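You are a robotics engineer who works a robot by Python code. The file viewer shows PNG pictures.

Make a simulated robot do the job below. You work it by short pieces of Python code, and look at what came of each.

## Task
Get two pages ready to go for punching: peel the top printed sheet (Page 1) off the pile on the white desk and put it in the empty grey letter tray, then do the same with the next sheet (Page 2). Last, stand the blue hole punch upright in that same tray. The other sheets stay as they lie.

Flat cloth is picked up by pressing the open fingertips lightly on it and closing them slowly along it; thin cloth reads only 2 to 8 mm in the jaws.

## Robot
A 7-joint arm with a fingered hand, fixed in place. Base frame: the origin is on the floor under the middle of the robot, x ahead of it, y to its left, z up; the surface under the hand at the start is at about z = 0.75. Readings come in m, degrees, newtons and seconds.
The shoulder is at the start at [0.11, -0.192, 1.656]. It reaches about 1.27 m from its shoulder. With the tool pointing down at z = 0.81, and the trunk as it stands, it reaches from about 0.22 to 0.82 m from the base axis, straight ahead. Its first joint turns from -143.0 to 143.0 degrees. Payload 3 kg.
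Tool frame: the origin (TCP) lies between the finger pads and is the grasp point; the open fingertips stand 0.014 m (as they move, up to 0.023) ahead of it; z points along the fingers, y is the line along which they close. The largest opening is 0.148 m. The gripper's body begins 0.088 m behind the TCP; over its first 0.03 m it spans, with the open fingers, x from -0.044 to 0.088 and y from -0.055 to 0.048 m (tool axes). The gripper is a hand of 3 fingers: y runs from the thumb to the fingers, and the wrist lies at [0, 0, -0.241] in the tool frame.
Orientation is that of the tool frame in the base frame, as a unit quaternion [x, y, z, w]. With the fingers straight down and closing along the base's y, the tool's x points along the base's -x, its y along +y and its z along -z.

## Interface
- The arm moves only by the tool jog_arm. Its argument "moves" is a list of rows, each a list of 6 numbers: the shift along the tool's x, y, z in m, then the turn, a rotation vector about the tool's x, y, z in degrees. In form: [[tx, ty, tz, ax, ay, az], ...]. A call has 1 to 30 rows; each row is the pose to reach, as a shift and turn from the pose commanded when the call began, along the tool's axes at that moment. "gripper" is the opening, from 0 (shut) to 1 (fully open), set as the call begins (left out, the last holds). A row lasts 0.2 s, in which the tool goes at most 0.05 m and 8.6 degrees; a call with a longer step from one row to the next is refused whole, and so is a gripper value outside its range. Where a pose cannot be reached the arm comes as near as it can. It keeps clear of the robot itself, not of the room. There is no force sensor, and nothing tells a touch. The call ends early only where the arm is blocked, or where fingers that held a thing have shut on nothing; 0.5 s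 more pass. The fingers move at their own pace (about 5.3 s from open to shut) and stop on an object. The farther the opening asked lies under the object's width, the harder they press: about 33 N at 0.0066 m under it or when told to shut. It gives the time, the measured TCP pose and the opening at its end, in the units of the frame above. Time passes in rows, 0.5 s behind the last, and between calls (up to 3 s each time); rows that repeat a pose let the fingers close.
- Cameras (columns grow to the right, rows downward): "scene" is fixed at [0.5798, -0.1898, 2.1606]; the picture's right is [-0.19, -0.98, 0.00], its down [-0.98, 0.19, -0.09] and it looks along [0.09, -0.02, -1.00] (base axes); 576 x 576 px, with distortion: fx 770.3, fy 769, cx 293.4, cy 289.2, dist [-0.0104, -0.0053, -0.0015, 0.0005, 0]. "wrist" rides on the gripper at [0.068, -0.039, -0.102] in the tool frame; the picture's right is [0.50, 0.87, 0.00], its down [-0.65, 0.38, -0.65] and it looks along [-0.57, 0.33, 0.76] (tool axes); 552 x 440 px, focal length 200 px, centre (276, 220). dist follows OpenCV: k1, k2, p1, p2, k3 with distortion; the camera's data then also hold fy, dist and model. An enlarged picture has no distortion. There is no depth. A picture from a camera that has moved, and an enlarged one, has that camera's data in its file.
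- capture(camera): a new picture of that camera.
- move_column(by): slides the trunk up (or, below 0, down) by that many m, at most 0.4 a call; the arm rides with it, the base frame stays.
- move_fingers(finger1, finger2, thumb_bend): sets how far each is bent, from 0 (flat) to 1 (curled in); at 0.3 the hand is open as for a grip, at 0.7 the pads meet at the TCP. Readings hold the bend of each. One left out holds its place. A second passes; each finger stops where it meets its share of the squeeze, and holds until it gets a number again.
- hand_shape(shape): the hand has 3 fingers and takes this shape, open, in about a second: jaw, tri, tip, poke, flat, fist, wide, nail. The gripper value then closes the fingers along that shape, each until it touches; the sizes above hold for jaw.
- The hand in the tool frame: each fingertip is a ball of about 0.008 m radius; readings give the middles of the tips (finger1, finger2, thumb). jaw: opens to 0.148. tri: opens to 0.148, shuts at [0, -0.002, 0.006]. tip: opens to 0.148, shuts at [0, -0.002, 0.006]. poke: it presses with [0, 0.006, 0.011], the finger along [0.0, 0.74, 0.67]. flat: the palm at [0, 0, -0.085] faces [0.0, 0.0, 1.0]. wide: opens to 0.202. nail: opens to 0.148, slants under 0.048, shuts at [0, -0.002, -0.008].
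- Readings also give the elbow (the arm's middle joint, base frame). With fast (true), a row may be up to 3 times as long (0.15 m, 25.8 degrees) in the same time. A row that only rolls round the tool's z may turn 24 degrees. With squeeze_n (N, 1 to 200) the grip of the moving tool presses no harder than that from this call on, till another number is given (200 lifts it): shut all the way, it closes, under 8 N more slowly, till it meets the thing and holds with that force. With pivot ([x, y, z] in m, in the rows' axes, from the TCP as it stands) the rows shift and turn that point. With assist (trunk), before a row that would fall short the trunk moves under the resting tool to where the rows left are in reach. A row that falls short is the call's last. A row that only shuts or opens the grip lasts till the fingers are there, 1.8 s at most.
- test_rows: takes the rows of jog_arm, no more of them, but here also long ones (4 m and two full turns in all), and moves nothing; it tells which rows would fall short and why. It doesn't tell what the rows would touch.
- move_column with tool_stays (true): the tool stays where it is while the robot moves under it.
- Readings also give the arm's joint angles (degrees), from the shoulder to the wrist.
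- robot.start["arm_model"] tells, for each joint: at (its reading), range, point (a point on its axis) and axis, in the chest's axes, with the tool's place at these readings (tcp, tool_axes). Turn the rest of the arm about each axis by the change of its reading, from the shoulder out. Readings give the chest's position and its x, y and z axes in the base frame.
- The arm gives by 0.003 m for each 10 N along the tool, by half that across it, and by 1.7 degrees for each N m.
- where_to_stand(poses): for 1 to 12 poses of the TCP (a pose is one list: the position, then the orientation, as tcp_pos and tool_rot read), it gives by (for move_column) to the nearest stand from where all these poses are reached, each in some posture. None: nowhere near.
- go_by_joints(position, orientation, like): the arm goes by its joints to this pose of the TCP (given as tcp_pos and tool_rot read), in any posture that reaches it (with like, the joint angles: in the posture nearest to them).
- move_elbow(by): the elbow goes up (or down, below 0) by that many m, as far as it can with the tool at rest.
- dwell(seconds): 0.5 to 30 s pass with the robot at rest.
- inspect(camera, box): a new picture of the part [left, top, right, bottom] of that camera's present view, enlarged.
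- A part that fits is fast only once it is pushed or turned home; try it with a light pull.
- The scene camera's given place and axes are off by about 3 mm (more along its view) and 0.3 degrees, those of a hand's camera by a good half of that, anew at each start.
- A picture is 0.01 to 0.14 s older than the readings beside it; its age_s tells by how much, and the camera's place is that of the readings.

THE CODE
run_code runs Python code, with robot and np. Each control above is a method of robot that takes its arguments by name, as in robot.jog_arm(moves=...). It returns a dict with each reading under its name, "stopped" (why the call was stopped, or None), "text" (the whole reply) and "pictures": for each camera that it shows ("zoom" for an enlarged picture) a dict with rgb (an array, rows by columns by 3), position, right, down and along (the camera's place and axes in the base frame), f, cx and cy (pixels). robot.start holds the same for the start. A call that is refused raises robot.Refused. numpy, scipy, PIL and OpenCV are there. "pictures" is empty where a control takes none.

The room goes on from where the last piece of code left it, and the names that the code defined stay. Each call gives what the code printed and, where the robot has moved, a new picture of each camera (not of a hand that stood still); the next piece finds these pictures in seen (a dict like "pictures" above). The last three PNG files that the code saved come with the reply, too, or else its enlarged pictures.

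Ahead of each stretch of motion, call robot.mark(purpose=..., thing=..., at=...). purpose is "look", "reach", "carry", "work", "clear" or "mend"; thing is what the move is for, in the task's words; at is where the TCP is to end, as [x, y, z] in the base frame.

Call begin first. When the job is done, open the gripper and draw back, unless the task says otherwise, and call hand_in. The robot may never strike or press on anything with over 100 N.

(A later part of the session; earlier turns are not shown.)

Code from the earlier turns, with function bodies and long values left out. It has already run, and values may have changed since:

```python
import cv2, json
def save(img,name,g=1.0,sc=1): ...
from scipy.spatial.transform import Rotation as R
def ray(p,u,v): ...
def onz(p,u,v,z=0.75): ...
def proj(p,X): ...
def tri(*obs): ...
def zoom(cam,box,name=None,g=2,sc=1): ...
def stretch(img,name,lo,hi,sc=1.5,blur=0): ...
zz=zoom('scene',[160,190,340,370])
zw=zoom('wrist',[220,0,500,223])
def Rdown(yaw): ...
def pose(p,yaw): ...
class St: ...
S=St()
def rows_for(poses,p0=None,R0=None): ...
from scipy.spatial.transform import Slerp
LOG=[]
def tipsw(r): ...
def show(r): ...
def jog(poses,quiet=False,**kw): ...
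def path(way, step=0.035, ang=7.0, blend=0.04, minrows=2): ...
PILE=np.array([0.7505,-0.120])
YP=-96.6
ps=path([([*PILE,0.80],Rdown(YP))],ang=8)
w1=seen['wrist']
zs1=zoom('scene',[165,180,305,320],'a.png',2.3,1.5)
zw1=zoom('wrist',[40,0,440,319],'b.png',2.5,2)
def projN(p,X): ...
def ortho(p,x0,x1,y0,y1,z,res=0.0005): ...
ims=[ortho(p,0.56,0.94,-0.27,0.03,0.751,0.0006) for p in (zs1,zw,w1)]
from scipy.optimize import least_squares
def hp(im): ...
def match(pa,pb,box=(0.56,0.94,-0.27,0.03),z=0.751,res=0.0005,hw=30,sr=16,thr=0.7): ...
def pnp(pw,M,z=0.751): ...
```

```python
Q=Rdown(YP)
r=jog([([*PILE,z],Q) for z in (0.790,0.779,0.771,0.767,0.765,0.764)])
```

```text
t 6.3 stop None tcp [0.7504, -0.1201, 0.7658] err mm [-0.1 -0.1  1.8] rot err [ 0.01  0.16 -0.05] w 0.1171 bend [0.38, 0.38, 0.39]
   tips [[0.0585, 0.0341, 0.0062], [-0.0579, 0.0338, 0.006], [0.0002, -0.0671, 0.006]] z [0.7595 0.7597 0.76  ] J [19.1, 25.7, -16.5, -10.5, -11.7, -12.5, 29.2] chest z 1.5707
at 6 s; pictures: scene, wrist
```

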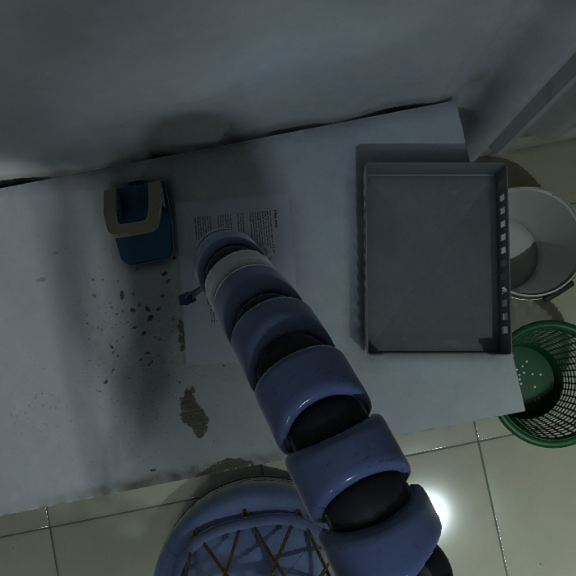

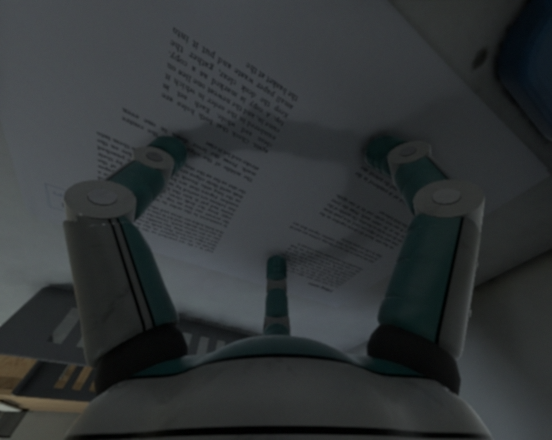

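```python
zw2=zoom('wrist',[40,0,440,319])
M=np.vstack([match(zs1,zw2),match(zz,zw2)]); print(pnp(zw2,M), zw2['position'], zw1['position'])
zoom('wrist',[335,105,425,185],'a.png',3.5,1.5);zoom('wrist',[130,105,220,185],'b.png',3.5,1.5);zoom('wrist',[245,235,305,290],'c.png',3.5,1.5)
print(robot.capture(camera='wrist')['text'])
```

```text
(array([1.5469, 3.9097, 0.4533]), array([ 0.1065, -0.1854,  0.0724]), np.float64(0.13092691249853772), 107) [ 0.7196 -0.0487  0.8691] [ 0.7187 -0.0487  0.9049]
taken
at 6 s; pictures: a.png, b.png, c.png
```

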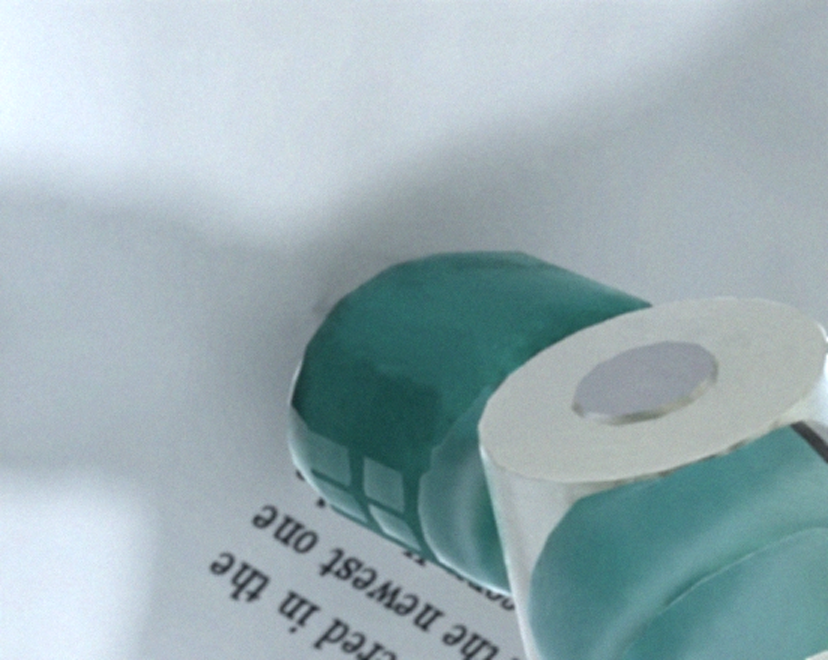

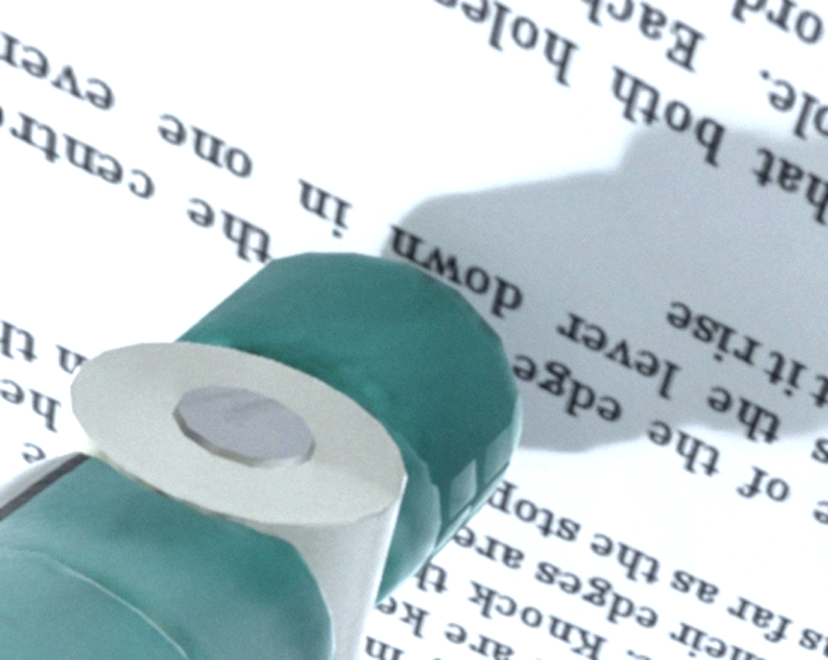

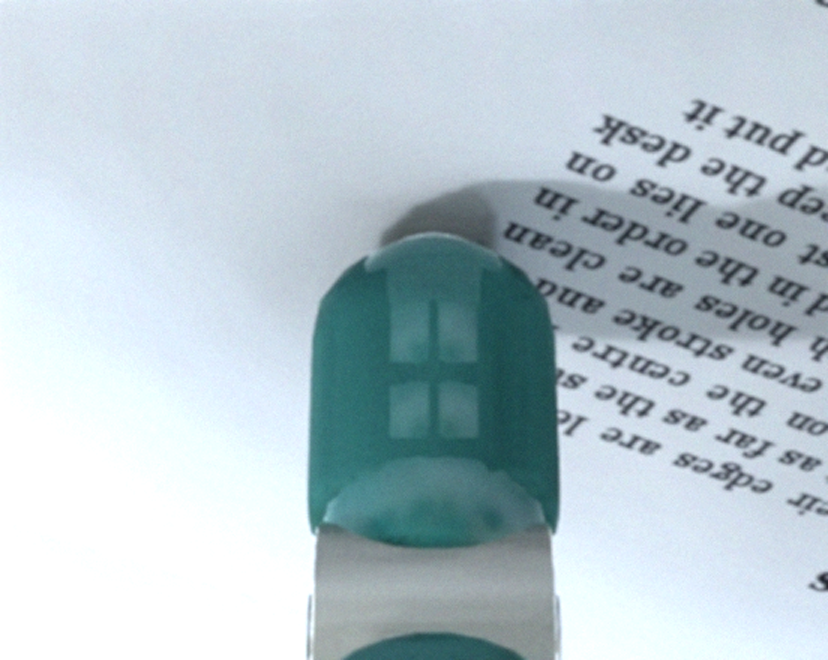

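```python
BOX={'f1':[335,105,425,185],'th':[130,105,220,185],'f2':[245,235,305,290]}
ref={k:zoom('wrist',b) for k,b in BOX.items()}
r=jog([([*PILE,z],Q) for z in (0.763,0.7625)])
zw3=zoom('wrist',[40,0,440,319])
M=np.vstack([match(zs1,zw3),match(zz,zw3)]); print(pnp(zw3,M), zw3['position'])
now={k:zoom('wrist',b,n,3.5,1.5) for (k,b),n in zip(BOX.items(),('a.png','b.png','c.png'))}
```

```text
t 6.9 stop None tcp [0.75, -0.1198, 0.7662] err mm [-0.5  0.2  3.7] rot err [-0.08  0.09 -0.05] w 0.1171 bend [0.38, 0.38, 0.39]
   tips [[0.0585, 0.0341, 0.0062], [-0.0579, 0.0338, 0.006], [0.0002, -0.0671, 0.006]] z [0.7599 0.7602 0.7603] J [19.0, 25.6, -16.4, -10.5, -11.9, -12.5, 29.3] chest z 1.5707
(array([2.369 , 3.5592, 1.4415]), array([ 0.0976, -0.2435,  0.0447]), np.float64(0.19097205448946397), 101) [ 0.7183 -0.048   0.8674]
at 7 s; pictures: scene, wrist, a.png, b.png, c.png
```

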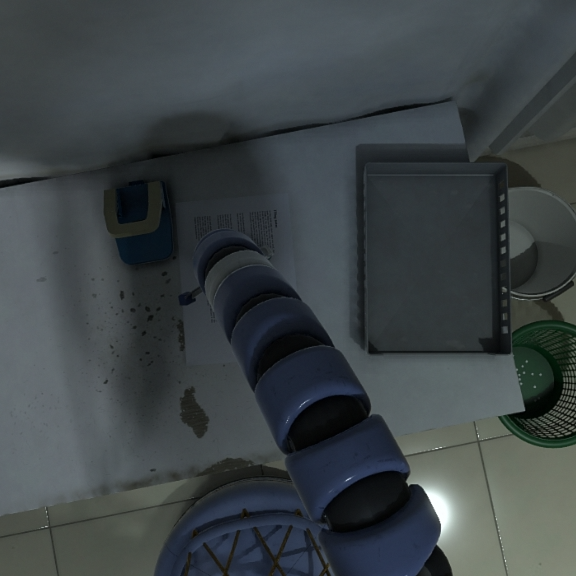

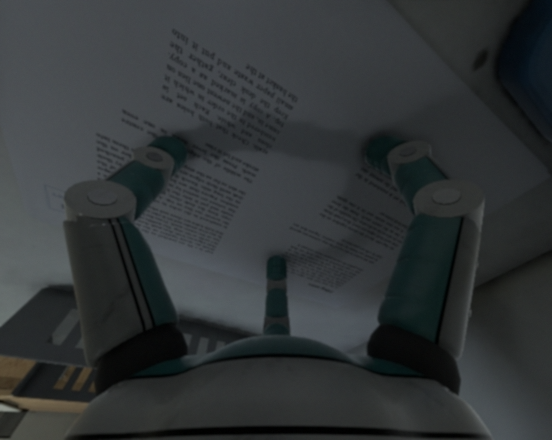

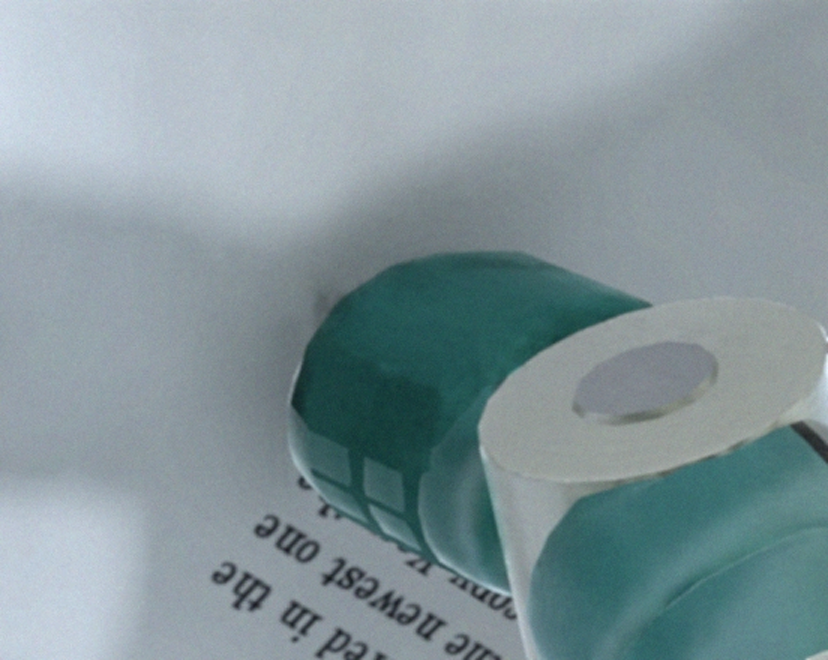

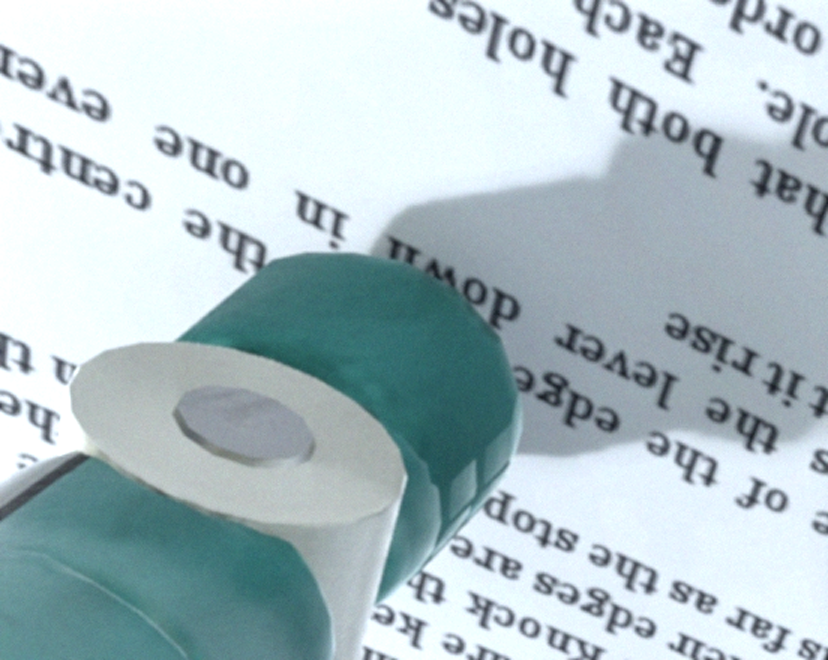

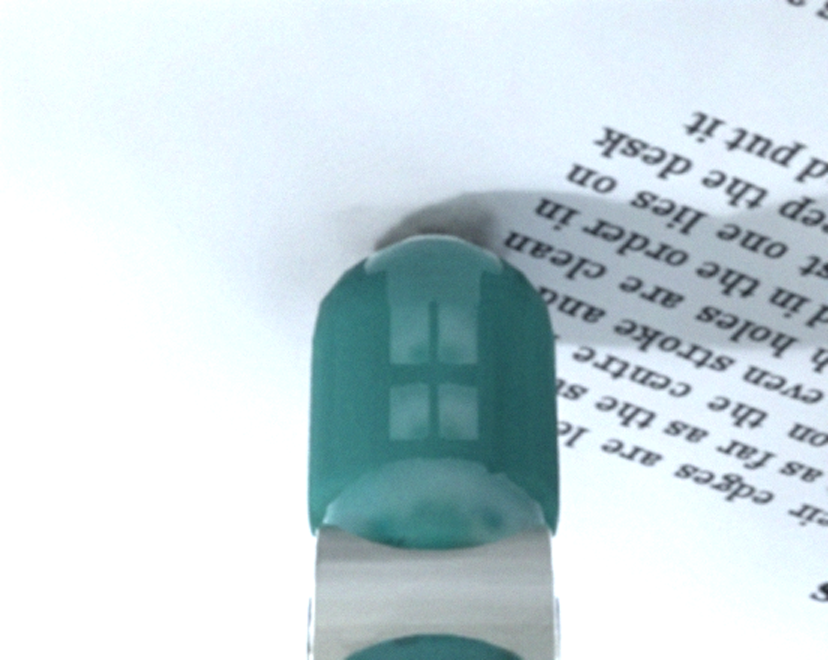

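```python
def shift(a,b,box):
    l,t,rr,bb=[int(x/1.5) for x in box]
    A=a['rgb'].astype(np.float32).mean(2);B=b['rgb'].astype(np.float32).mean(2)
    A=cv2.GaussianBlur(A,(0,0),1);B=cv2.GaussianBlur(B,(0,0),1)
    sr=20
    m=cv2.matchTemplate(B[t-sr:bb+sr,l-sr:rr+sr],A[t:bb,l:rr],cv2.TM_CCOEFF_NORMED)
    _,mx,_,(x,y)=cv2.minMaxLoc(m)
    if not(0<x<2*sr and 0<y<2*sr): return x-sr,y-sr,mx
    sub=lambda a,b,c:(a-c)/(2*(a-2*b+c))
    return np.round([x-sr+sub(*m[y,x-1:x+2]),y-sr+sub(*m[y-1:y+2,x]),mx],2)
TB={'f1':[280,240,560,460],'th':[230,240,530,500],'f2':[300,250,500,540]}
PB={'f1':[200,500,400,620],'th':[60,40,360,230],'f2':[580,180,780,400]}
for k in BOX: print(k,ref[k]['f'],shift(ref[k],now[k],TB[k]),shift(ref[k],now[k],PB[k]))
M=match(zw2,zw3,res=0.0003,sr=20,thr=0.9); print(pnp(zw3,M), zw3['position']-zw2['position'])
for k in('right','down','along'): print(zw2[k],zw3[k])
```

```text
f1 1102.6 [-0.05 -0.12  1.  ] [1.5  6.   0.95]
th 1102.6 [-0.75  0.72  0.94] [-2.33  7.87  0.99]
f2 1603.8 [-0.08  1.13  1.  ] [0.72 7.25 0.98]
(array([ 1.2885, -0.1146,  0.9361]), array([-0.2284,  0.0276, -0.0536]), np.float64(0.34100618282343476), 1115) [-0.0013  0.0007 -0.0017]
[ 0.9186  0.3952 -0.0032] [ 0.9186  0.3953 -0.0021]
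[ 0.301  -0.6946  0.6535] [ 0.3009 -0.6956  0.6523]
[ 0.256  -0.6012 -0.757 ] [ 0.2564 -0.5998 -0.7579]
at 7 s; pictures: none, as the robot has not moved
```

```python
robot.mark(purpose='work',thing='top printed sheet (Page 1)',at=[0.7505,-0.120,0.7617])
r=jog([([*PILE,0.7617],Q)]*6,gripper=0.6)
save(robot.capture(camera='wrist')['pictures']['wrist']['rgb'],'a.png',2.5,2)
zs2=zoom('scene',[150,180,350,380],'b.png',2.2,1.5)
```

```text
t 9.6 stop None tcp [0.75, -0.1198, 0.7665] err mm [-0.5  0.2  4.8] rot err [ 0.01  0.16 -0.05] w 0.0228 bend [0.68, 0.67, 0.62]
   tips [[0.0111, 0.0055, 0.004], [-0.013, 0.0073, 0.0047], [0.0001, -0.0209, 0.0049]] z [0.7625 0.7618 0.7617] J [19.1, 25.6, -16.4, -10.4, -11.8, -12.6, 29.1] chest z 1.572
at 10 s; pictures: scene, wrist, a.png, b.png
```

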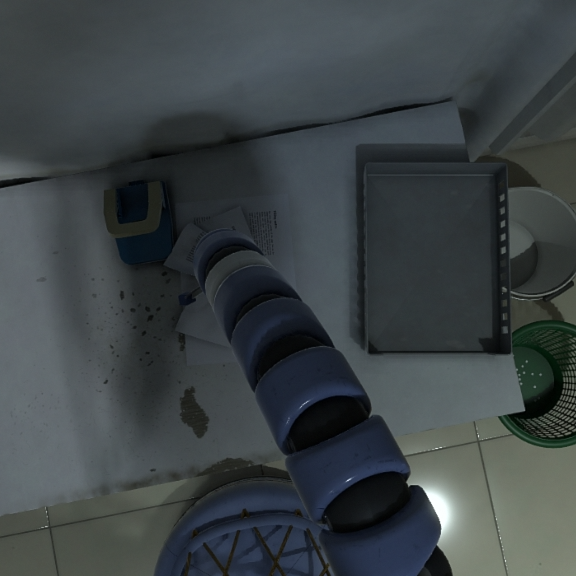

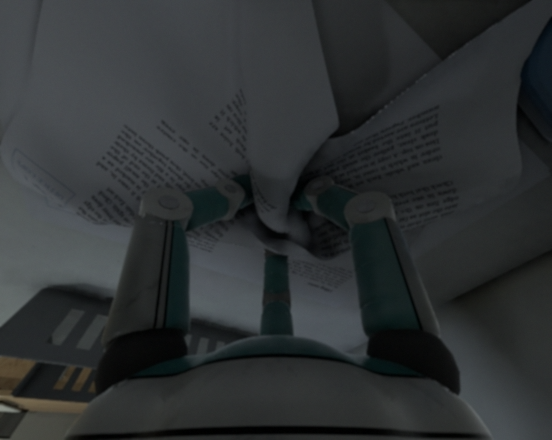

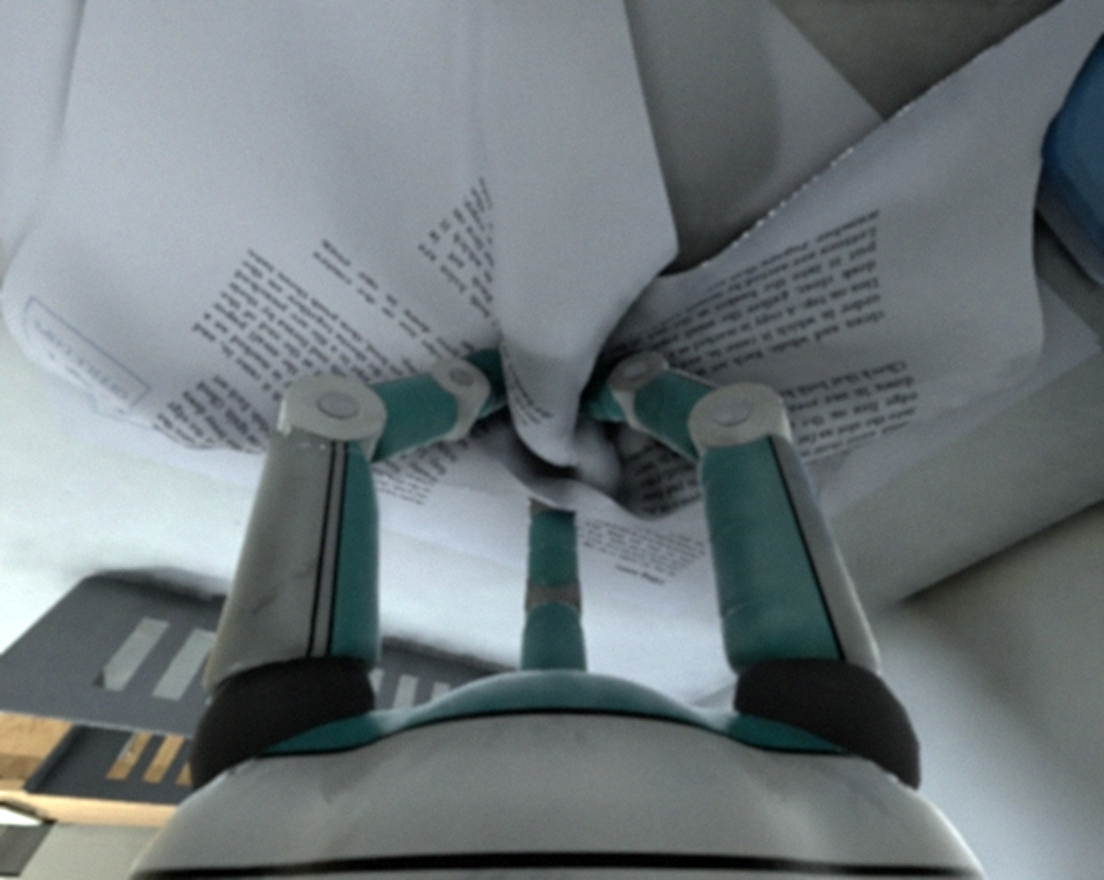

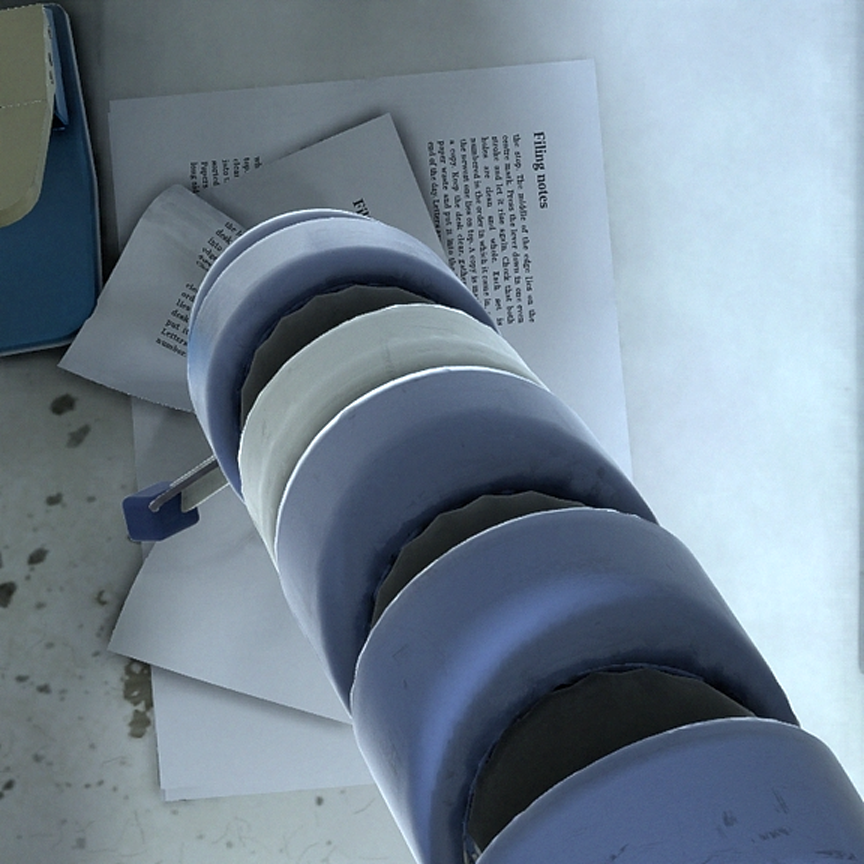

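```python
print(r['text'])
robot.mark(purpose='carry',thing='top printed sheet (Page 1)',at=[0.708,-0.473,0.775])
r=jog([([*PILE,z],Q) for z in (0.764,0.767,0.772,0.78,0.792,0.808,0.828,0.85,0.87,0.885,0.89)],gripper=0.0,squeeze_n=6)
def views(box=(130,150,530,400)):
    global zS,zW
    zW=robot.capture(camera='wrist')['pictures']['wrist']; save(zW['rgb'],'a.png',2.3,2)
    zS=zoom('scene',box,'b.png',2.2,1.6)
views((140,170,360,390))
```

```text
time_s: 9.6
tcp_pos: [0.75, -0.1198, 0.7665]
tool_rot: [0.747, 0.665, -0.001, -0.001]
grip_width: 0.0228
shape: jaw
bend: [0.68, 0.67, 0.62]
fingertips: [[0.0111, 0.0055, 0.004], [-0.013, 0.0073, 0.0047], [0.0001, -0.0209, 0.0049]]
joint angles: [19.1, 25.6, -16.4, -10.4, -11.8, -12.6, 29.1]
elbow: [0.6172, -0.1698, 1.2748]
joints allow a turn about the tool's z of: [170.0, -200.0]
trunk travel left (down, up): [-0.774, 0.116]
chest position: [0.0027, -0.0009, 1.572]
chest axes: [[1.0, 0.0, -0.0017], [0.0, 1.0, 0.0012], [0.0017, -0.0012, 1.0]]
t 12.5 stop None tcp [0.7501, -0.1187, 0.8926] err mm [-0.4  1.3  2.6] rot err [ 0.    0.   -0.05] w 0.0155 bend [0.71, 0.7, 0.64]
   tips [[0.0069, 0.0044, 0.0039], [-0.0093, 0.0048, 0.0034], [0.0008, -0.0163, 0.0046]] z [0.8887 0.8892 0.888 ] J [37.6, 31.5, -33.1, -12.5, 6.0, -14.0, 30.6] chest z 1.5718
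at 13 s; pictures: scene, wrist, a.png, b.png
```

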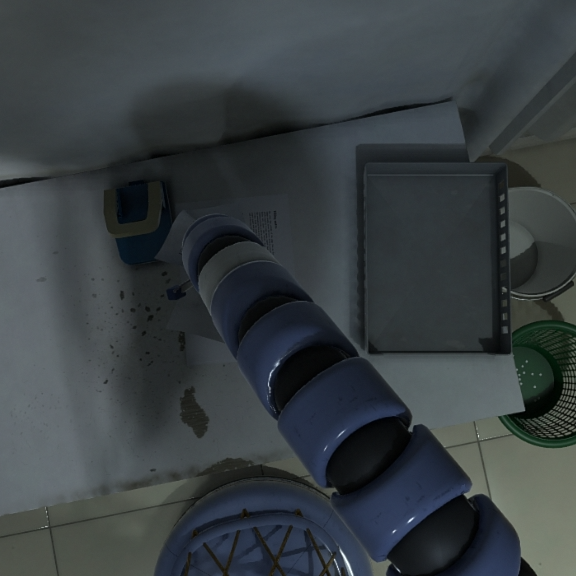

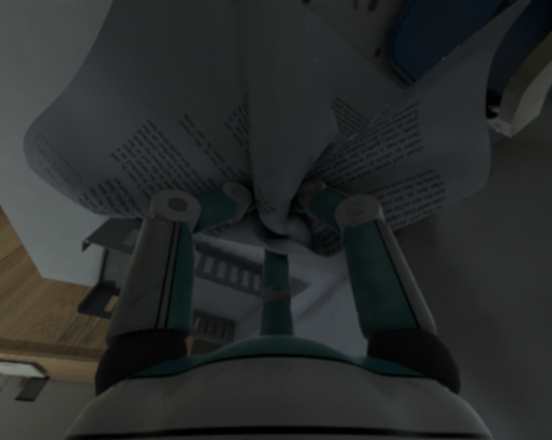

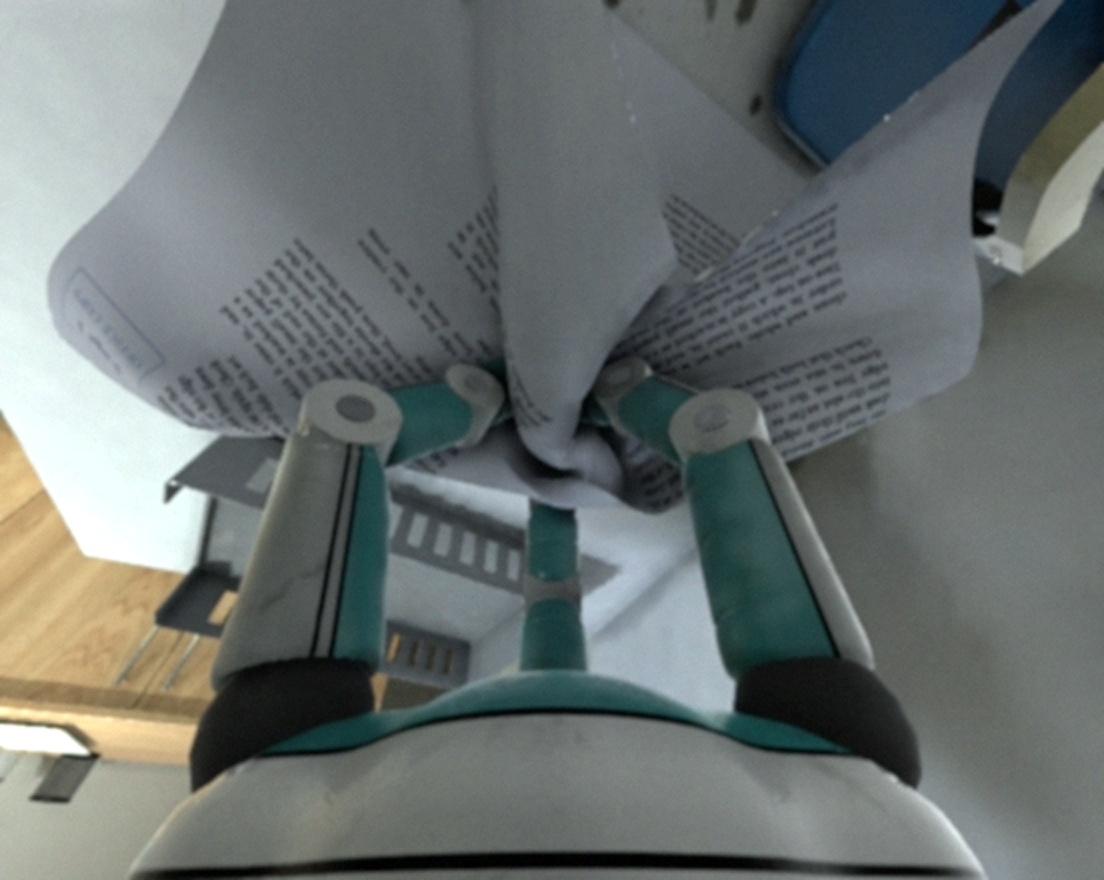

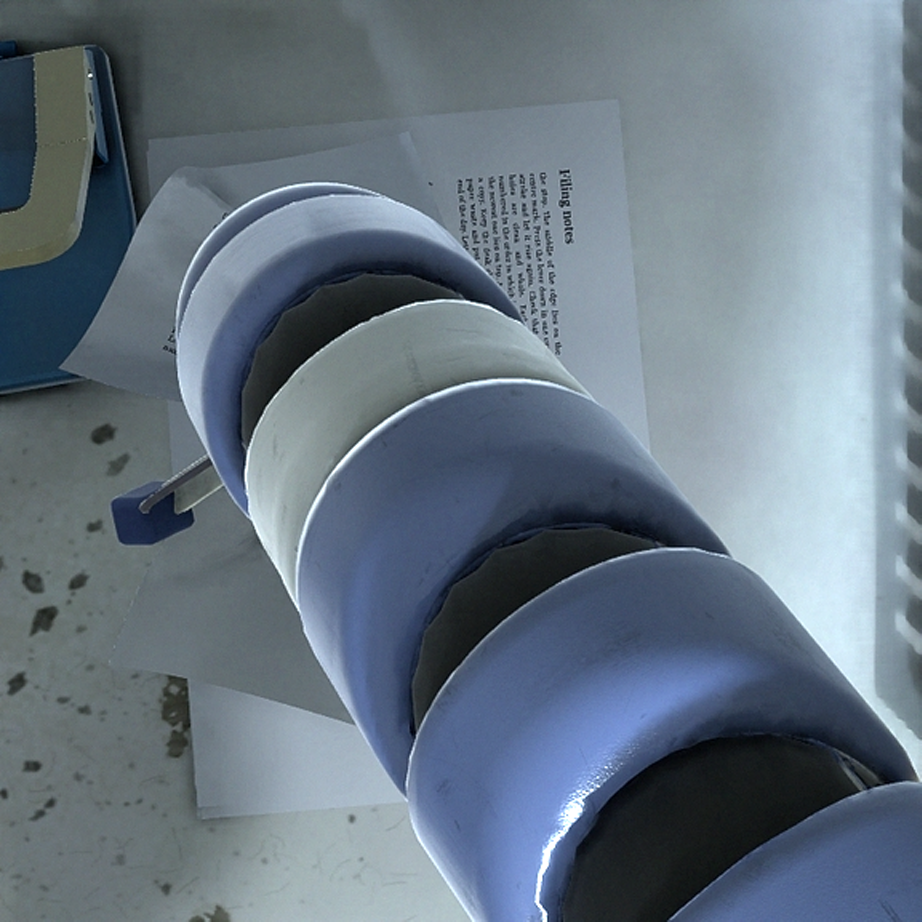

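```python
print(tri((zS,60/1.6,368/1.6),(zW,1066/2,-2/2)))
a=np.radians(-6.6); eL=np.array([np.cos(a),np.sin(a)]); eS=np.array([-np.sin(a),np.cos(a)])
for n,u,v in [('FL',60,368),('NL',110,660),('FR',410,130),('fold',185,166)]:
    for z in (0.87,0.89):
        X=onz(zS,u/1.6,v/1.6,z); d=X[:2]-PILE; print(n,z,round(d@eL,3),round(d@eS,3))
zt=zoom('scene',[330,145,550,365],'c.png',2,1.6)
```

```text
(array([0.7945, 0.001 , 0.8906]), [0.003698979853335865, 0.0036989798533358003])
FL 0.87 0.031 0.132
FL 0.89 0.028 0.128
NL 0.87 -0.089 0.119
NL 0.89 -0.09 0.116
FR 0.87 0.117 -0.016
FR 0.89 0.113 -0.017
fold 0.87 0.109 0.076
fold 0.89 0.105 0.073
at 13 s; pictures: c.png
```

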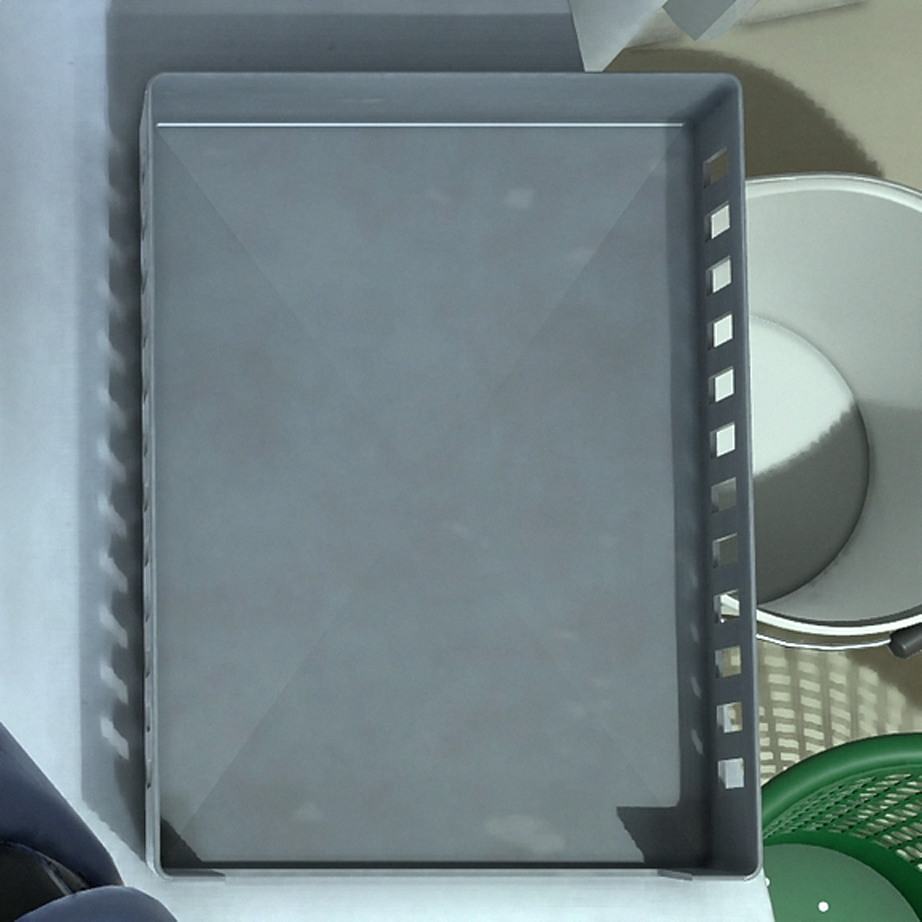

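```python
C=np.array([onz(zt,u/1.6,v/1.6,0.82)[:2] for u,v in [(147,73),(741,73),(763,880),(149,878)]]); print(C,C.mean(0))
d=(C[0]+C[1]-C[2]-C[3])/2; aT=np.degrees(np.arctan2(d[1],d[0])); print(aT,np.linalg.norm(d),np.linalg.norm(C[0]-C[1]),np.linalg.norm(C[2]-C[3]))
TR=C.mean(0)-[0.002,0.003]; tL=d/np.linalg.norm(d); tS=np.array([-tL[1],tL[0]]); QT=Rdown(-90+aT)
ps=path([([*(TR-0.018*tS),0.875],QT)],step=0.035)
print(robot.test_rows(moves=rows_for(ps+[([*(TR-0.01*tS),0.77],QT)]))['text'])
r=jog(ps)
views((310,140,540,370))
zp=zoom('scene',[160,180,350,370],'c.png',2.2,1.6)
```

```text
[[ 0.9004 -0.3829]
 [ 0.8514 -0.6305]
 [ 0.5161 -0.5645]
 [ 0.5664 -0.3147]] [ 0.7086 -0.4732]
-11.344261080894947 0.3412604703688741 0.2524198408932296 0.2548309665301539
every row is in reach
fingertips at the last pose, as now bent (base frame): [[0.709, -0.48, 0.768], [0.707, -0.496, 0.768], [0.688, -0.483, 0.768]]
t 16.0 stop None tcp [0.702, -0.4932, 0.8778] err mm [-1.   0.6  2.8] rot err [-0.07  0.09  0.15] w 0.0155 bend [0.71, 0.7, 0.64]
   tips [[0.0074, 0.0031, 0.0037], [-0.0093, 0.0048, 0.0034], [0.0008, -0.0163, 0.0046]] z [0.8741 0.8744 0.8732] J [65.6, 30.2, -28.1, -11.7, 0.6, -14.5, 1.2] chest z 1.5715
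at 16 s; pictures: scene, wrist, a.png, b.png, c.png
```

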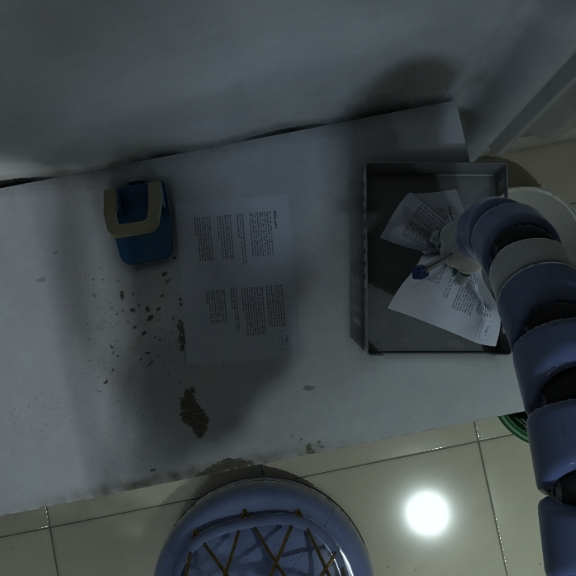

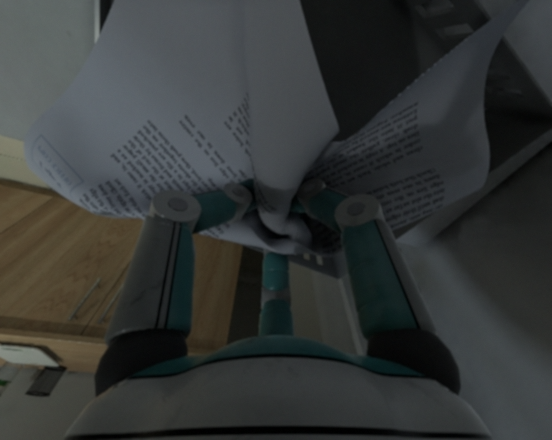

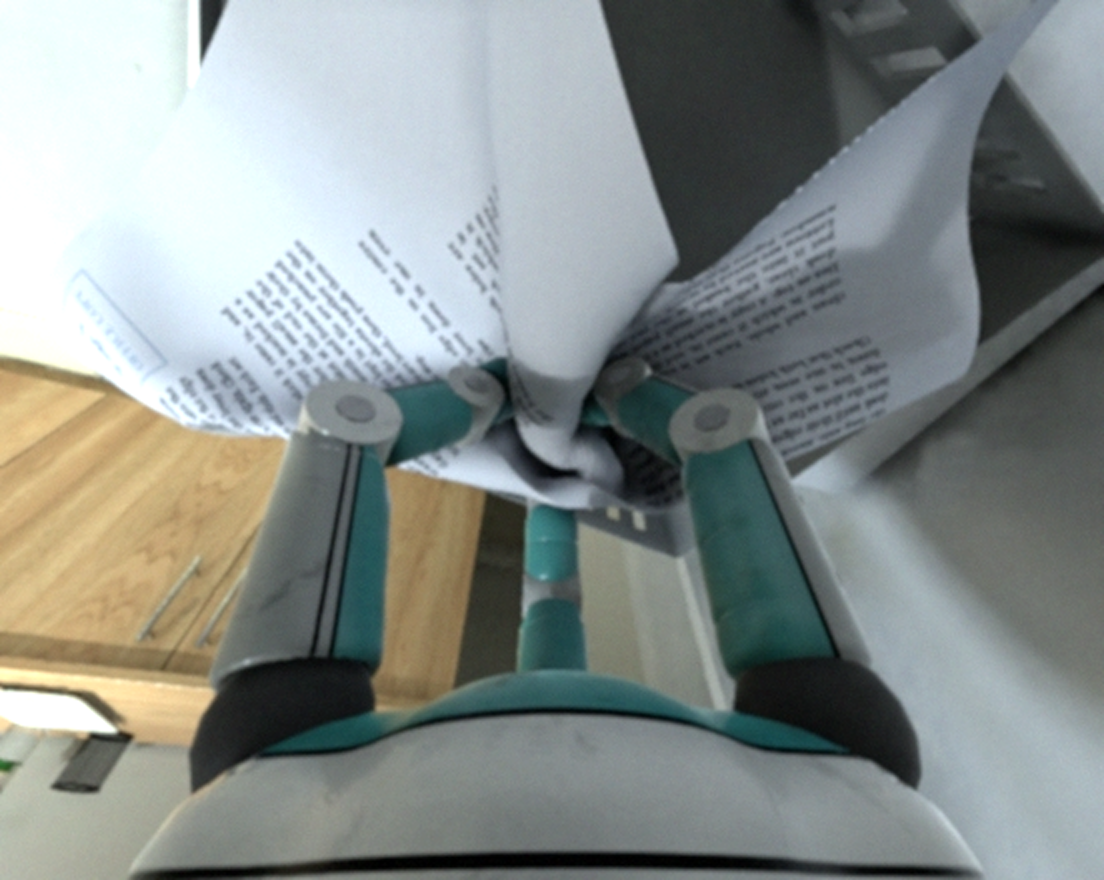

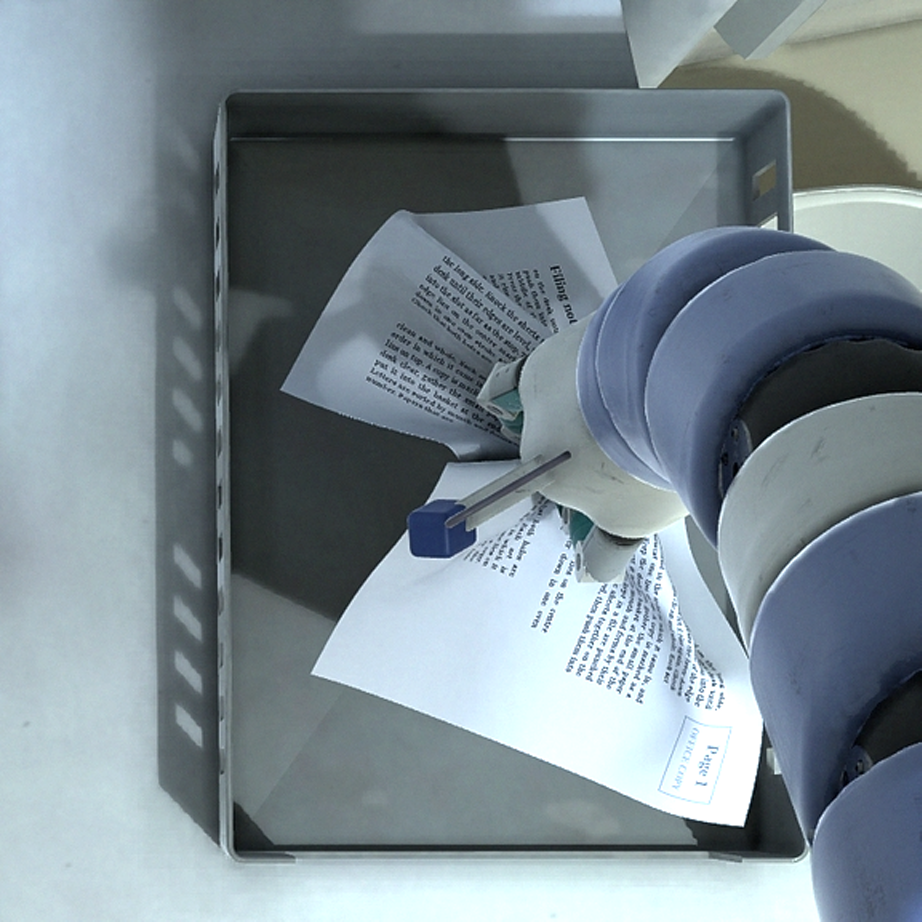

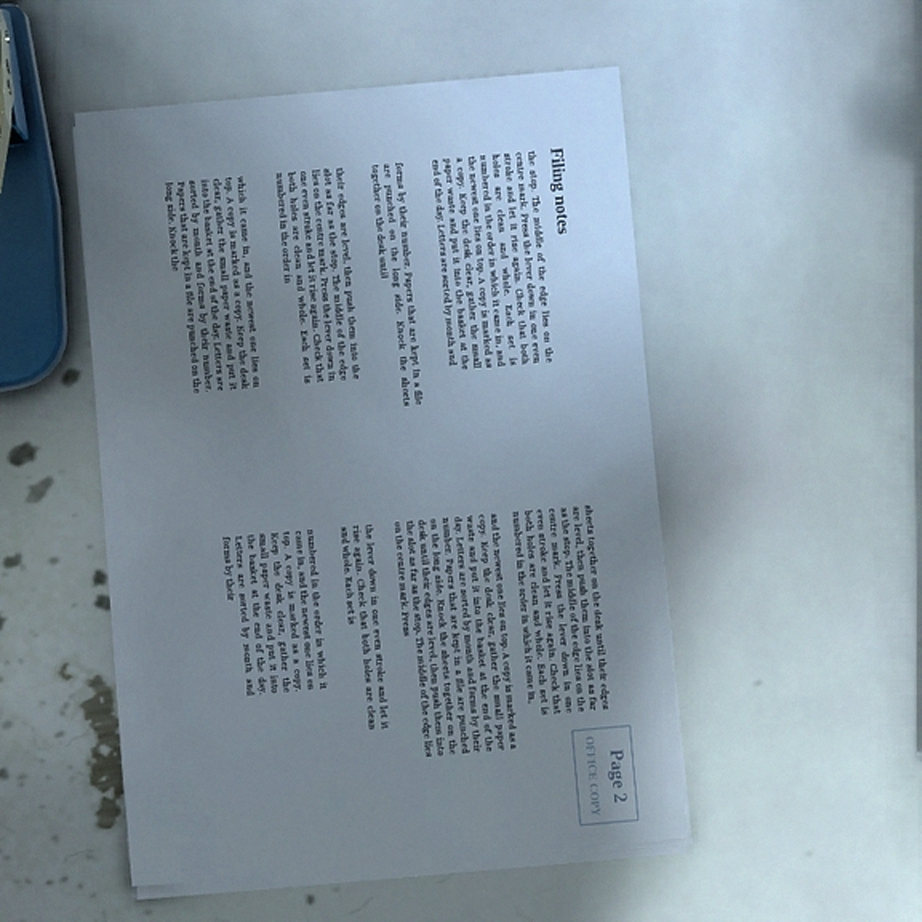

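```python
for n,u,v in [('FL',281,390),('NL',311,674),('FR',583,197),('NR',744,826),('side',765,700)]:
    X=onz(zS,u/1.6,v/1.6,0.875); d=X[:2]-C.mean(0); print(n,round(d@tL,3),round(d@tS,3))
P2=np.array([onz(zp,u/1.6,v/1.6,0.751)[:2] for u,v in [(75,112),(618,67),(690,836),(133,886)]]); print(P2,P2.mean(0))
ps=path([([*(TR-0.016*tS),0.80],QT),([*(TR-0.011*tS),0.772],QT)],step=0.02)
r=jog(ps)
views((310,140,540,370))
```

```text
FL 0.027 0.107
NL -0.093 0.095
FR 0.11 -0.022
NR -0.156 -0.085
side -0.104 -0.095
[[ 0.9098 -0.0314]
 [ 0.8866 -0.2392]
 [ 0.5924 -0.2089]
 [ 0.6147  0.0005]] [ 0.7509 -0.1197]
t 18.3 stop None tcp [0.7031, -0.4865, 0.7741] err mm [-1.3  0.4  2.1] rot err [-0.07  0.09  0.15] w 0.0136 bend [0.71, 0.69, 0.65]
   tips [[0.0074, 0.0031, 0.0037], [-0.0093, 0.0051, 0.0045], [-0.0002, -0.0149, 0.0051]] z [0.7704 0.7696 0.769 ] J [55.4, 24.4, -18.0, -8.0, -14.3, -15.0, 0.8] chest z 1.5716
at 19 s; pictures: scene, wrist, a.png, b.png
```

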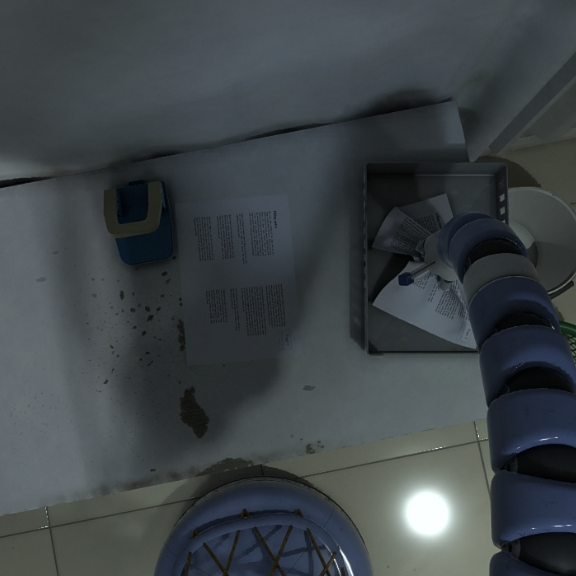

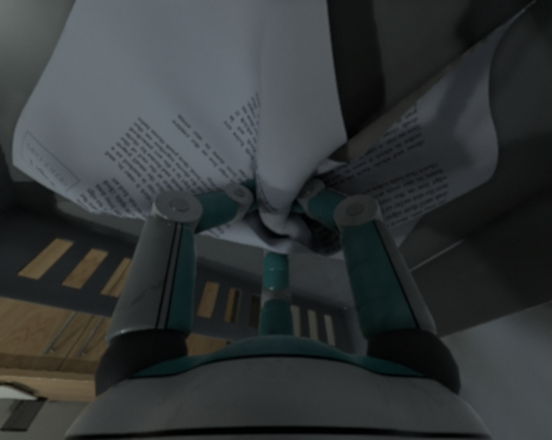

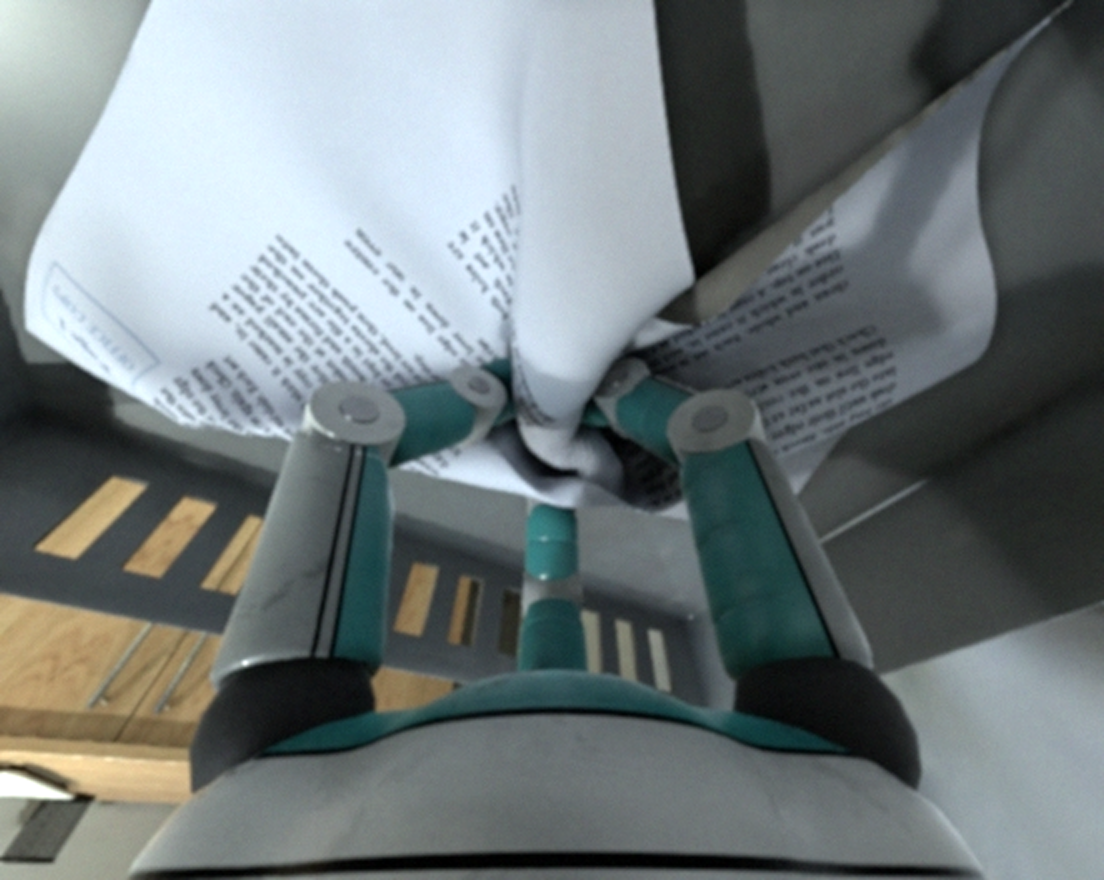

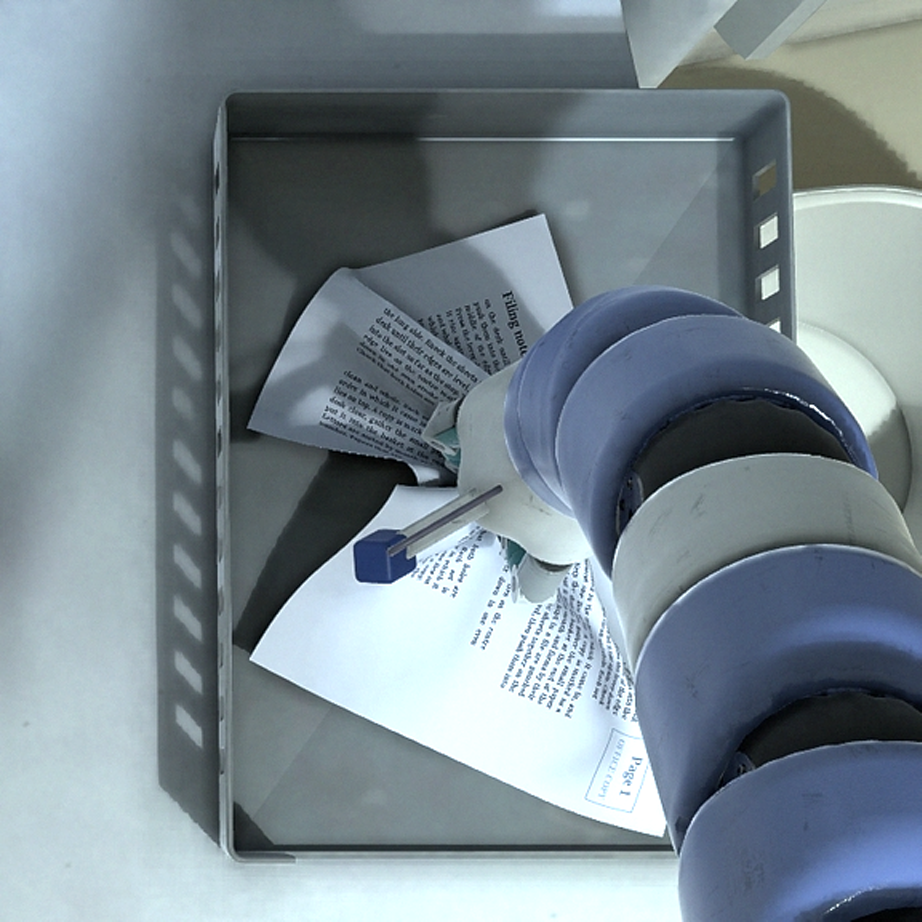

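```python
p=[*(TR-0.009*tS+0.004*tL),0.771]
robot.mark(purpose='clear',thing='top printed sheet (Page 1)',at=[float(x) for x in p])
p0=S.p.copy()
r=jog([(p0+(np.array(p)-p0)*min(1,(i+1)/8),QT) for i in range(16)],gripper=0.8)
views((310,140,540,370))
```

```text
t 22.9 stop None tcp [0.7089, -0.4857, 0.7733] err mm [0.2 0.1 2.3] rot err [-0.07  0.09  0.15] w 0.1187 bend [0.38, 0.38, 0.38]
   tips [[0.058, 0.0327, 0.0059], [-0.0577, 0.0343, 0.0057], [-0.0001, -0.067, 0.0052]] z [0.7673 0.7676 0.7682] J [54.9, 24.1, -17.8, -7.5, -14.5, -15.4, 0.6] chest z 1.5715
at 23 s; pictures: scene, wrist, a.png, b.png
```

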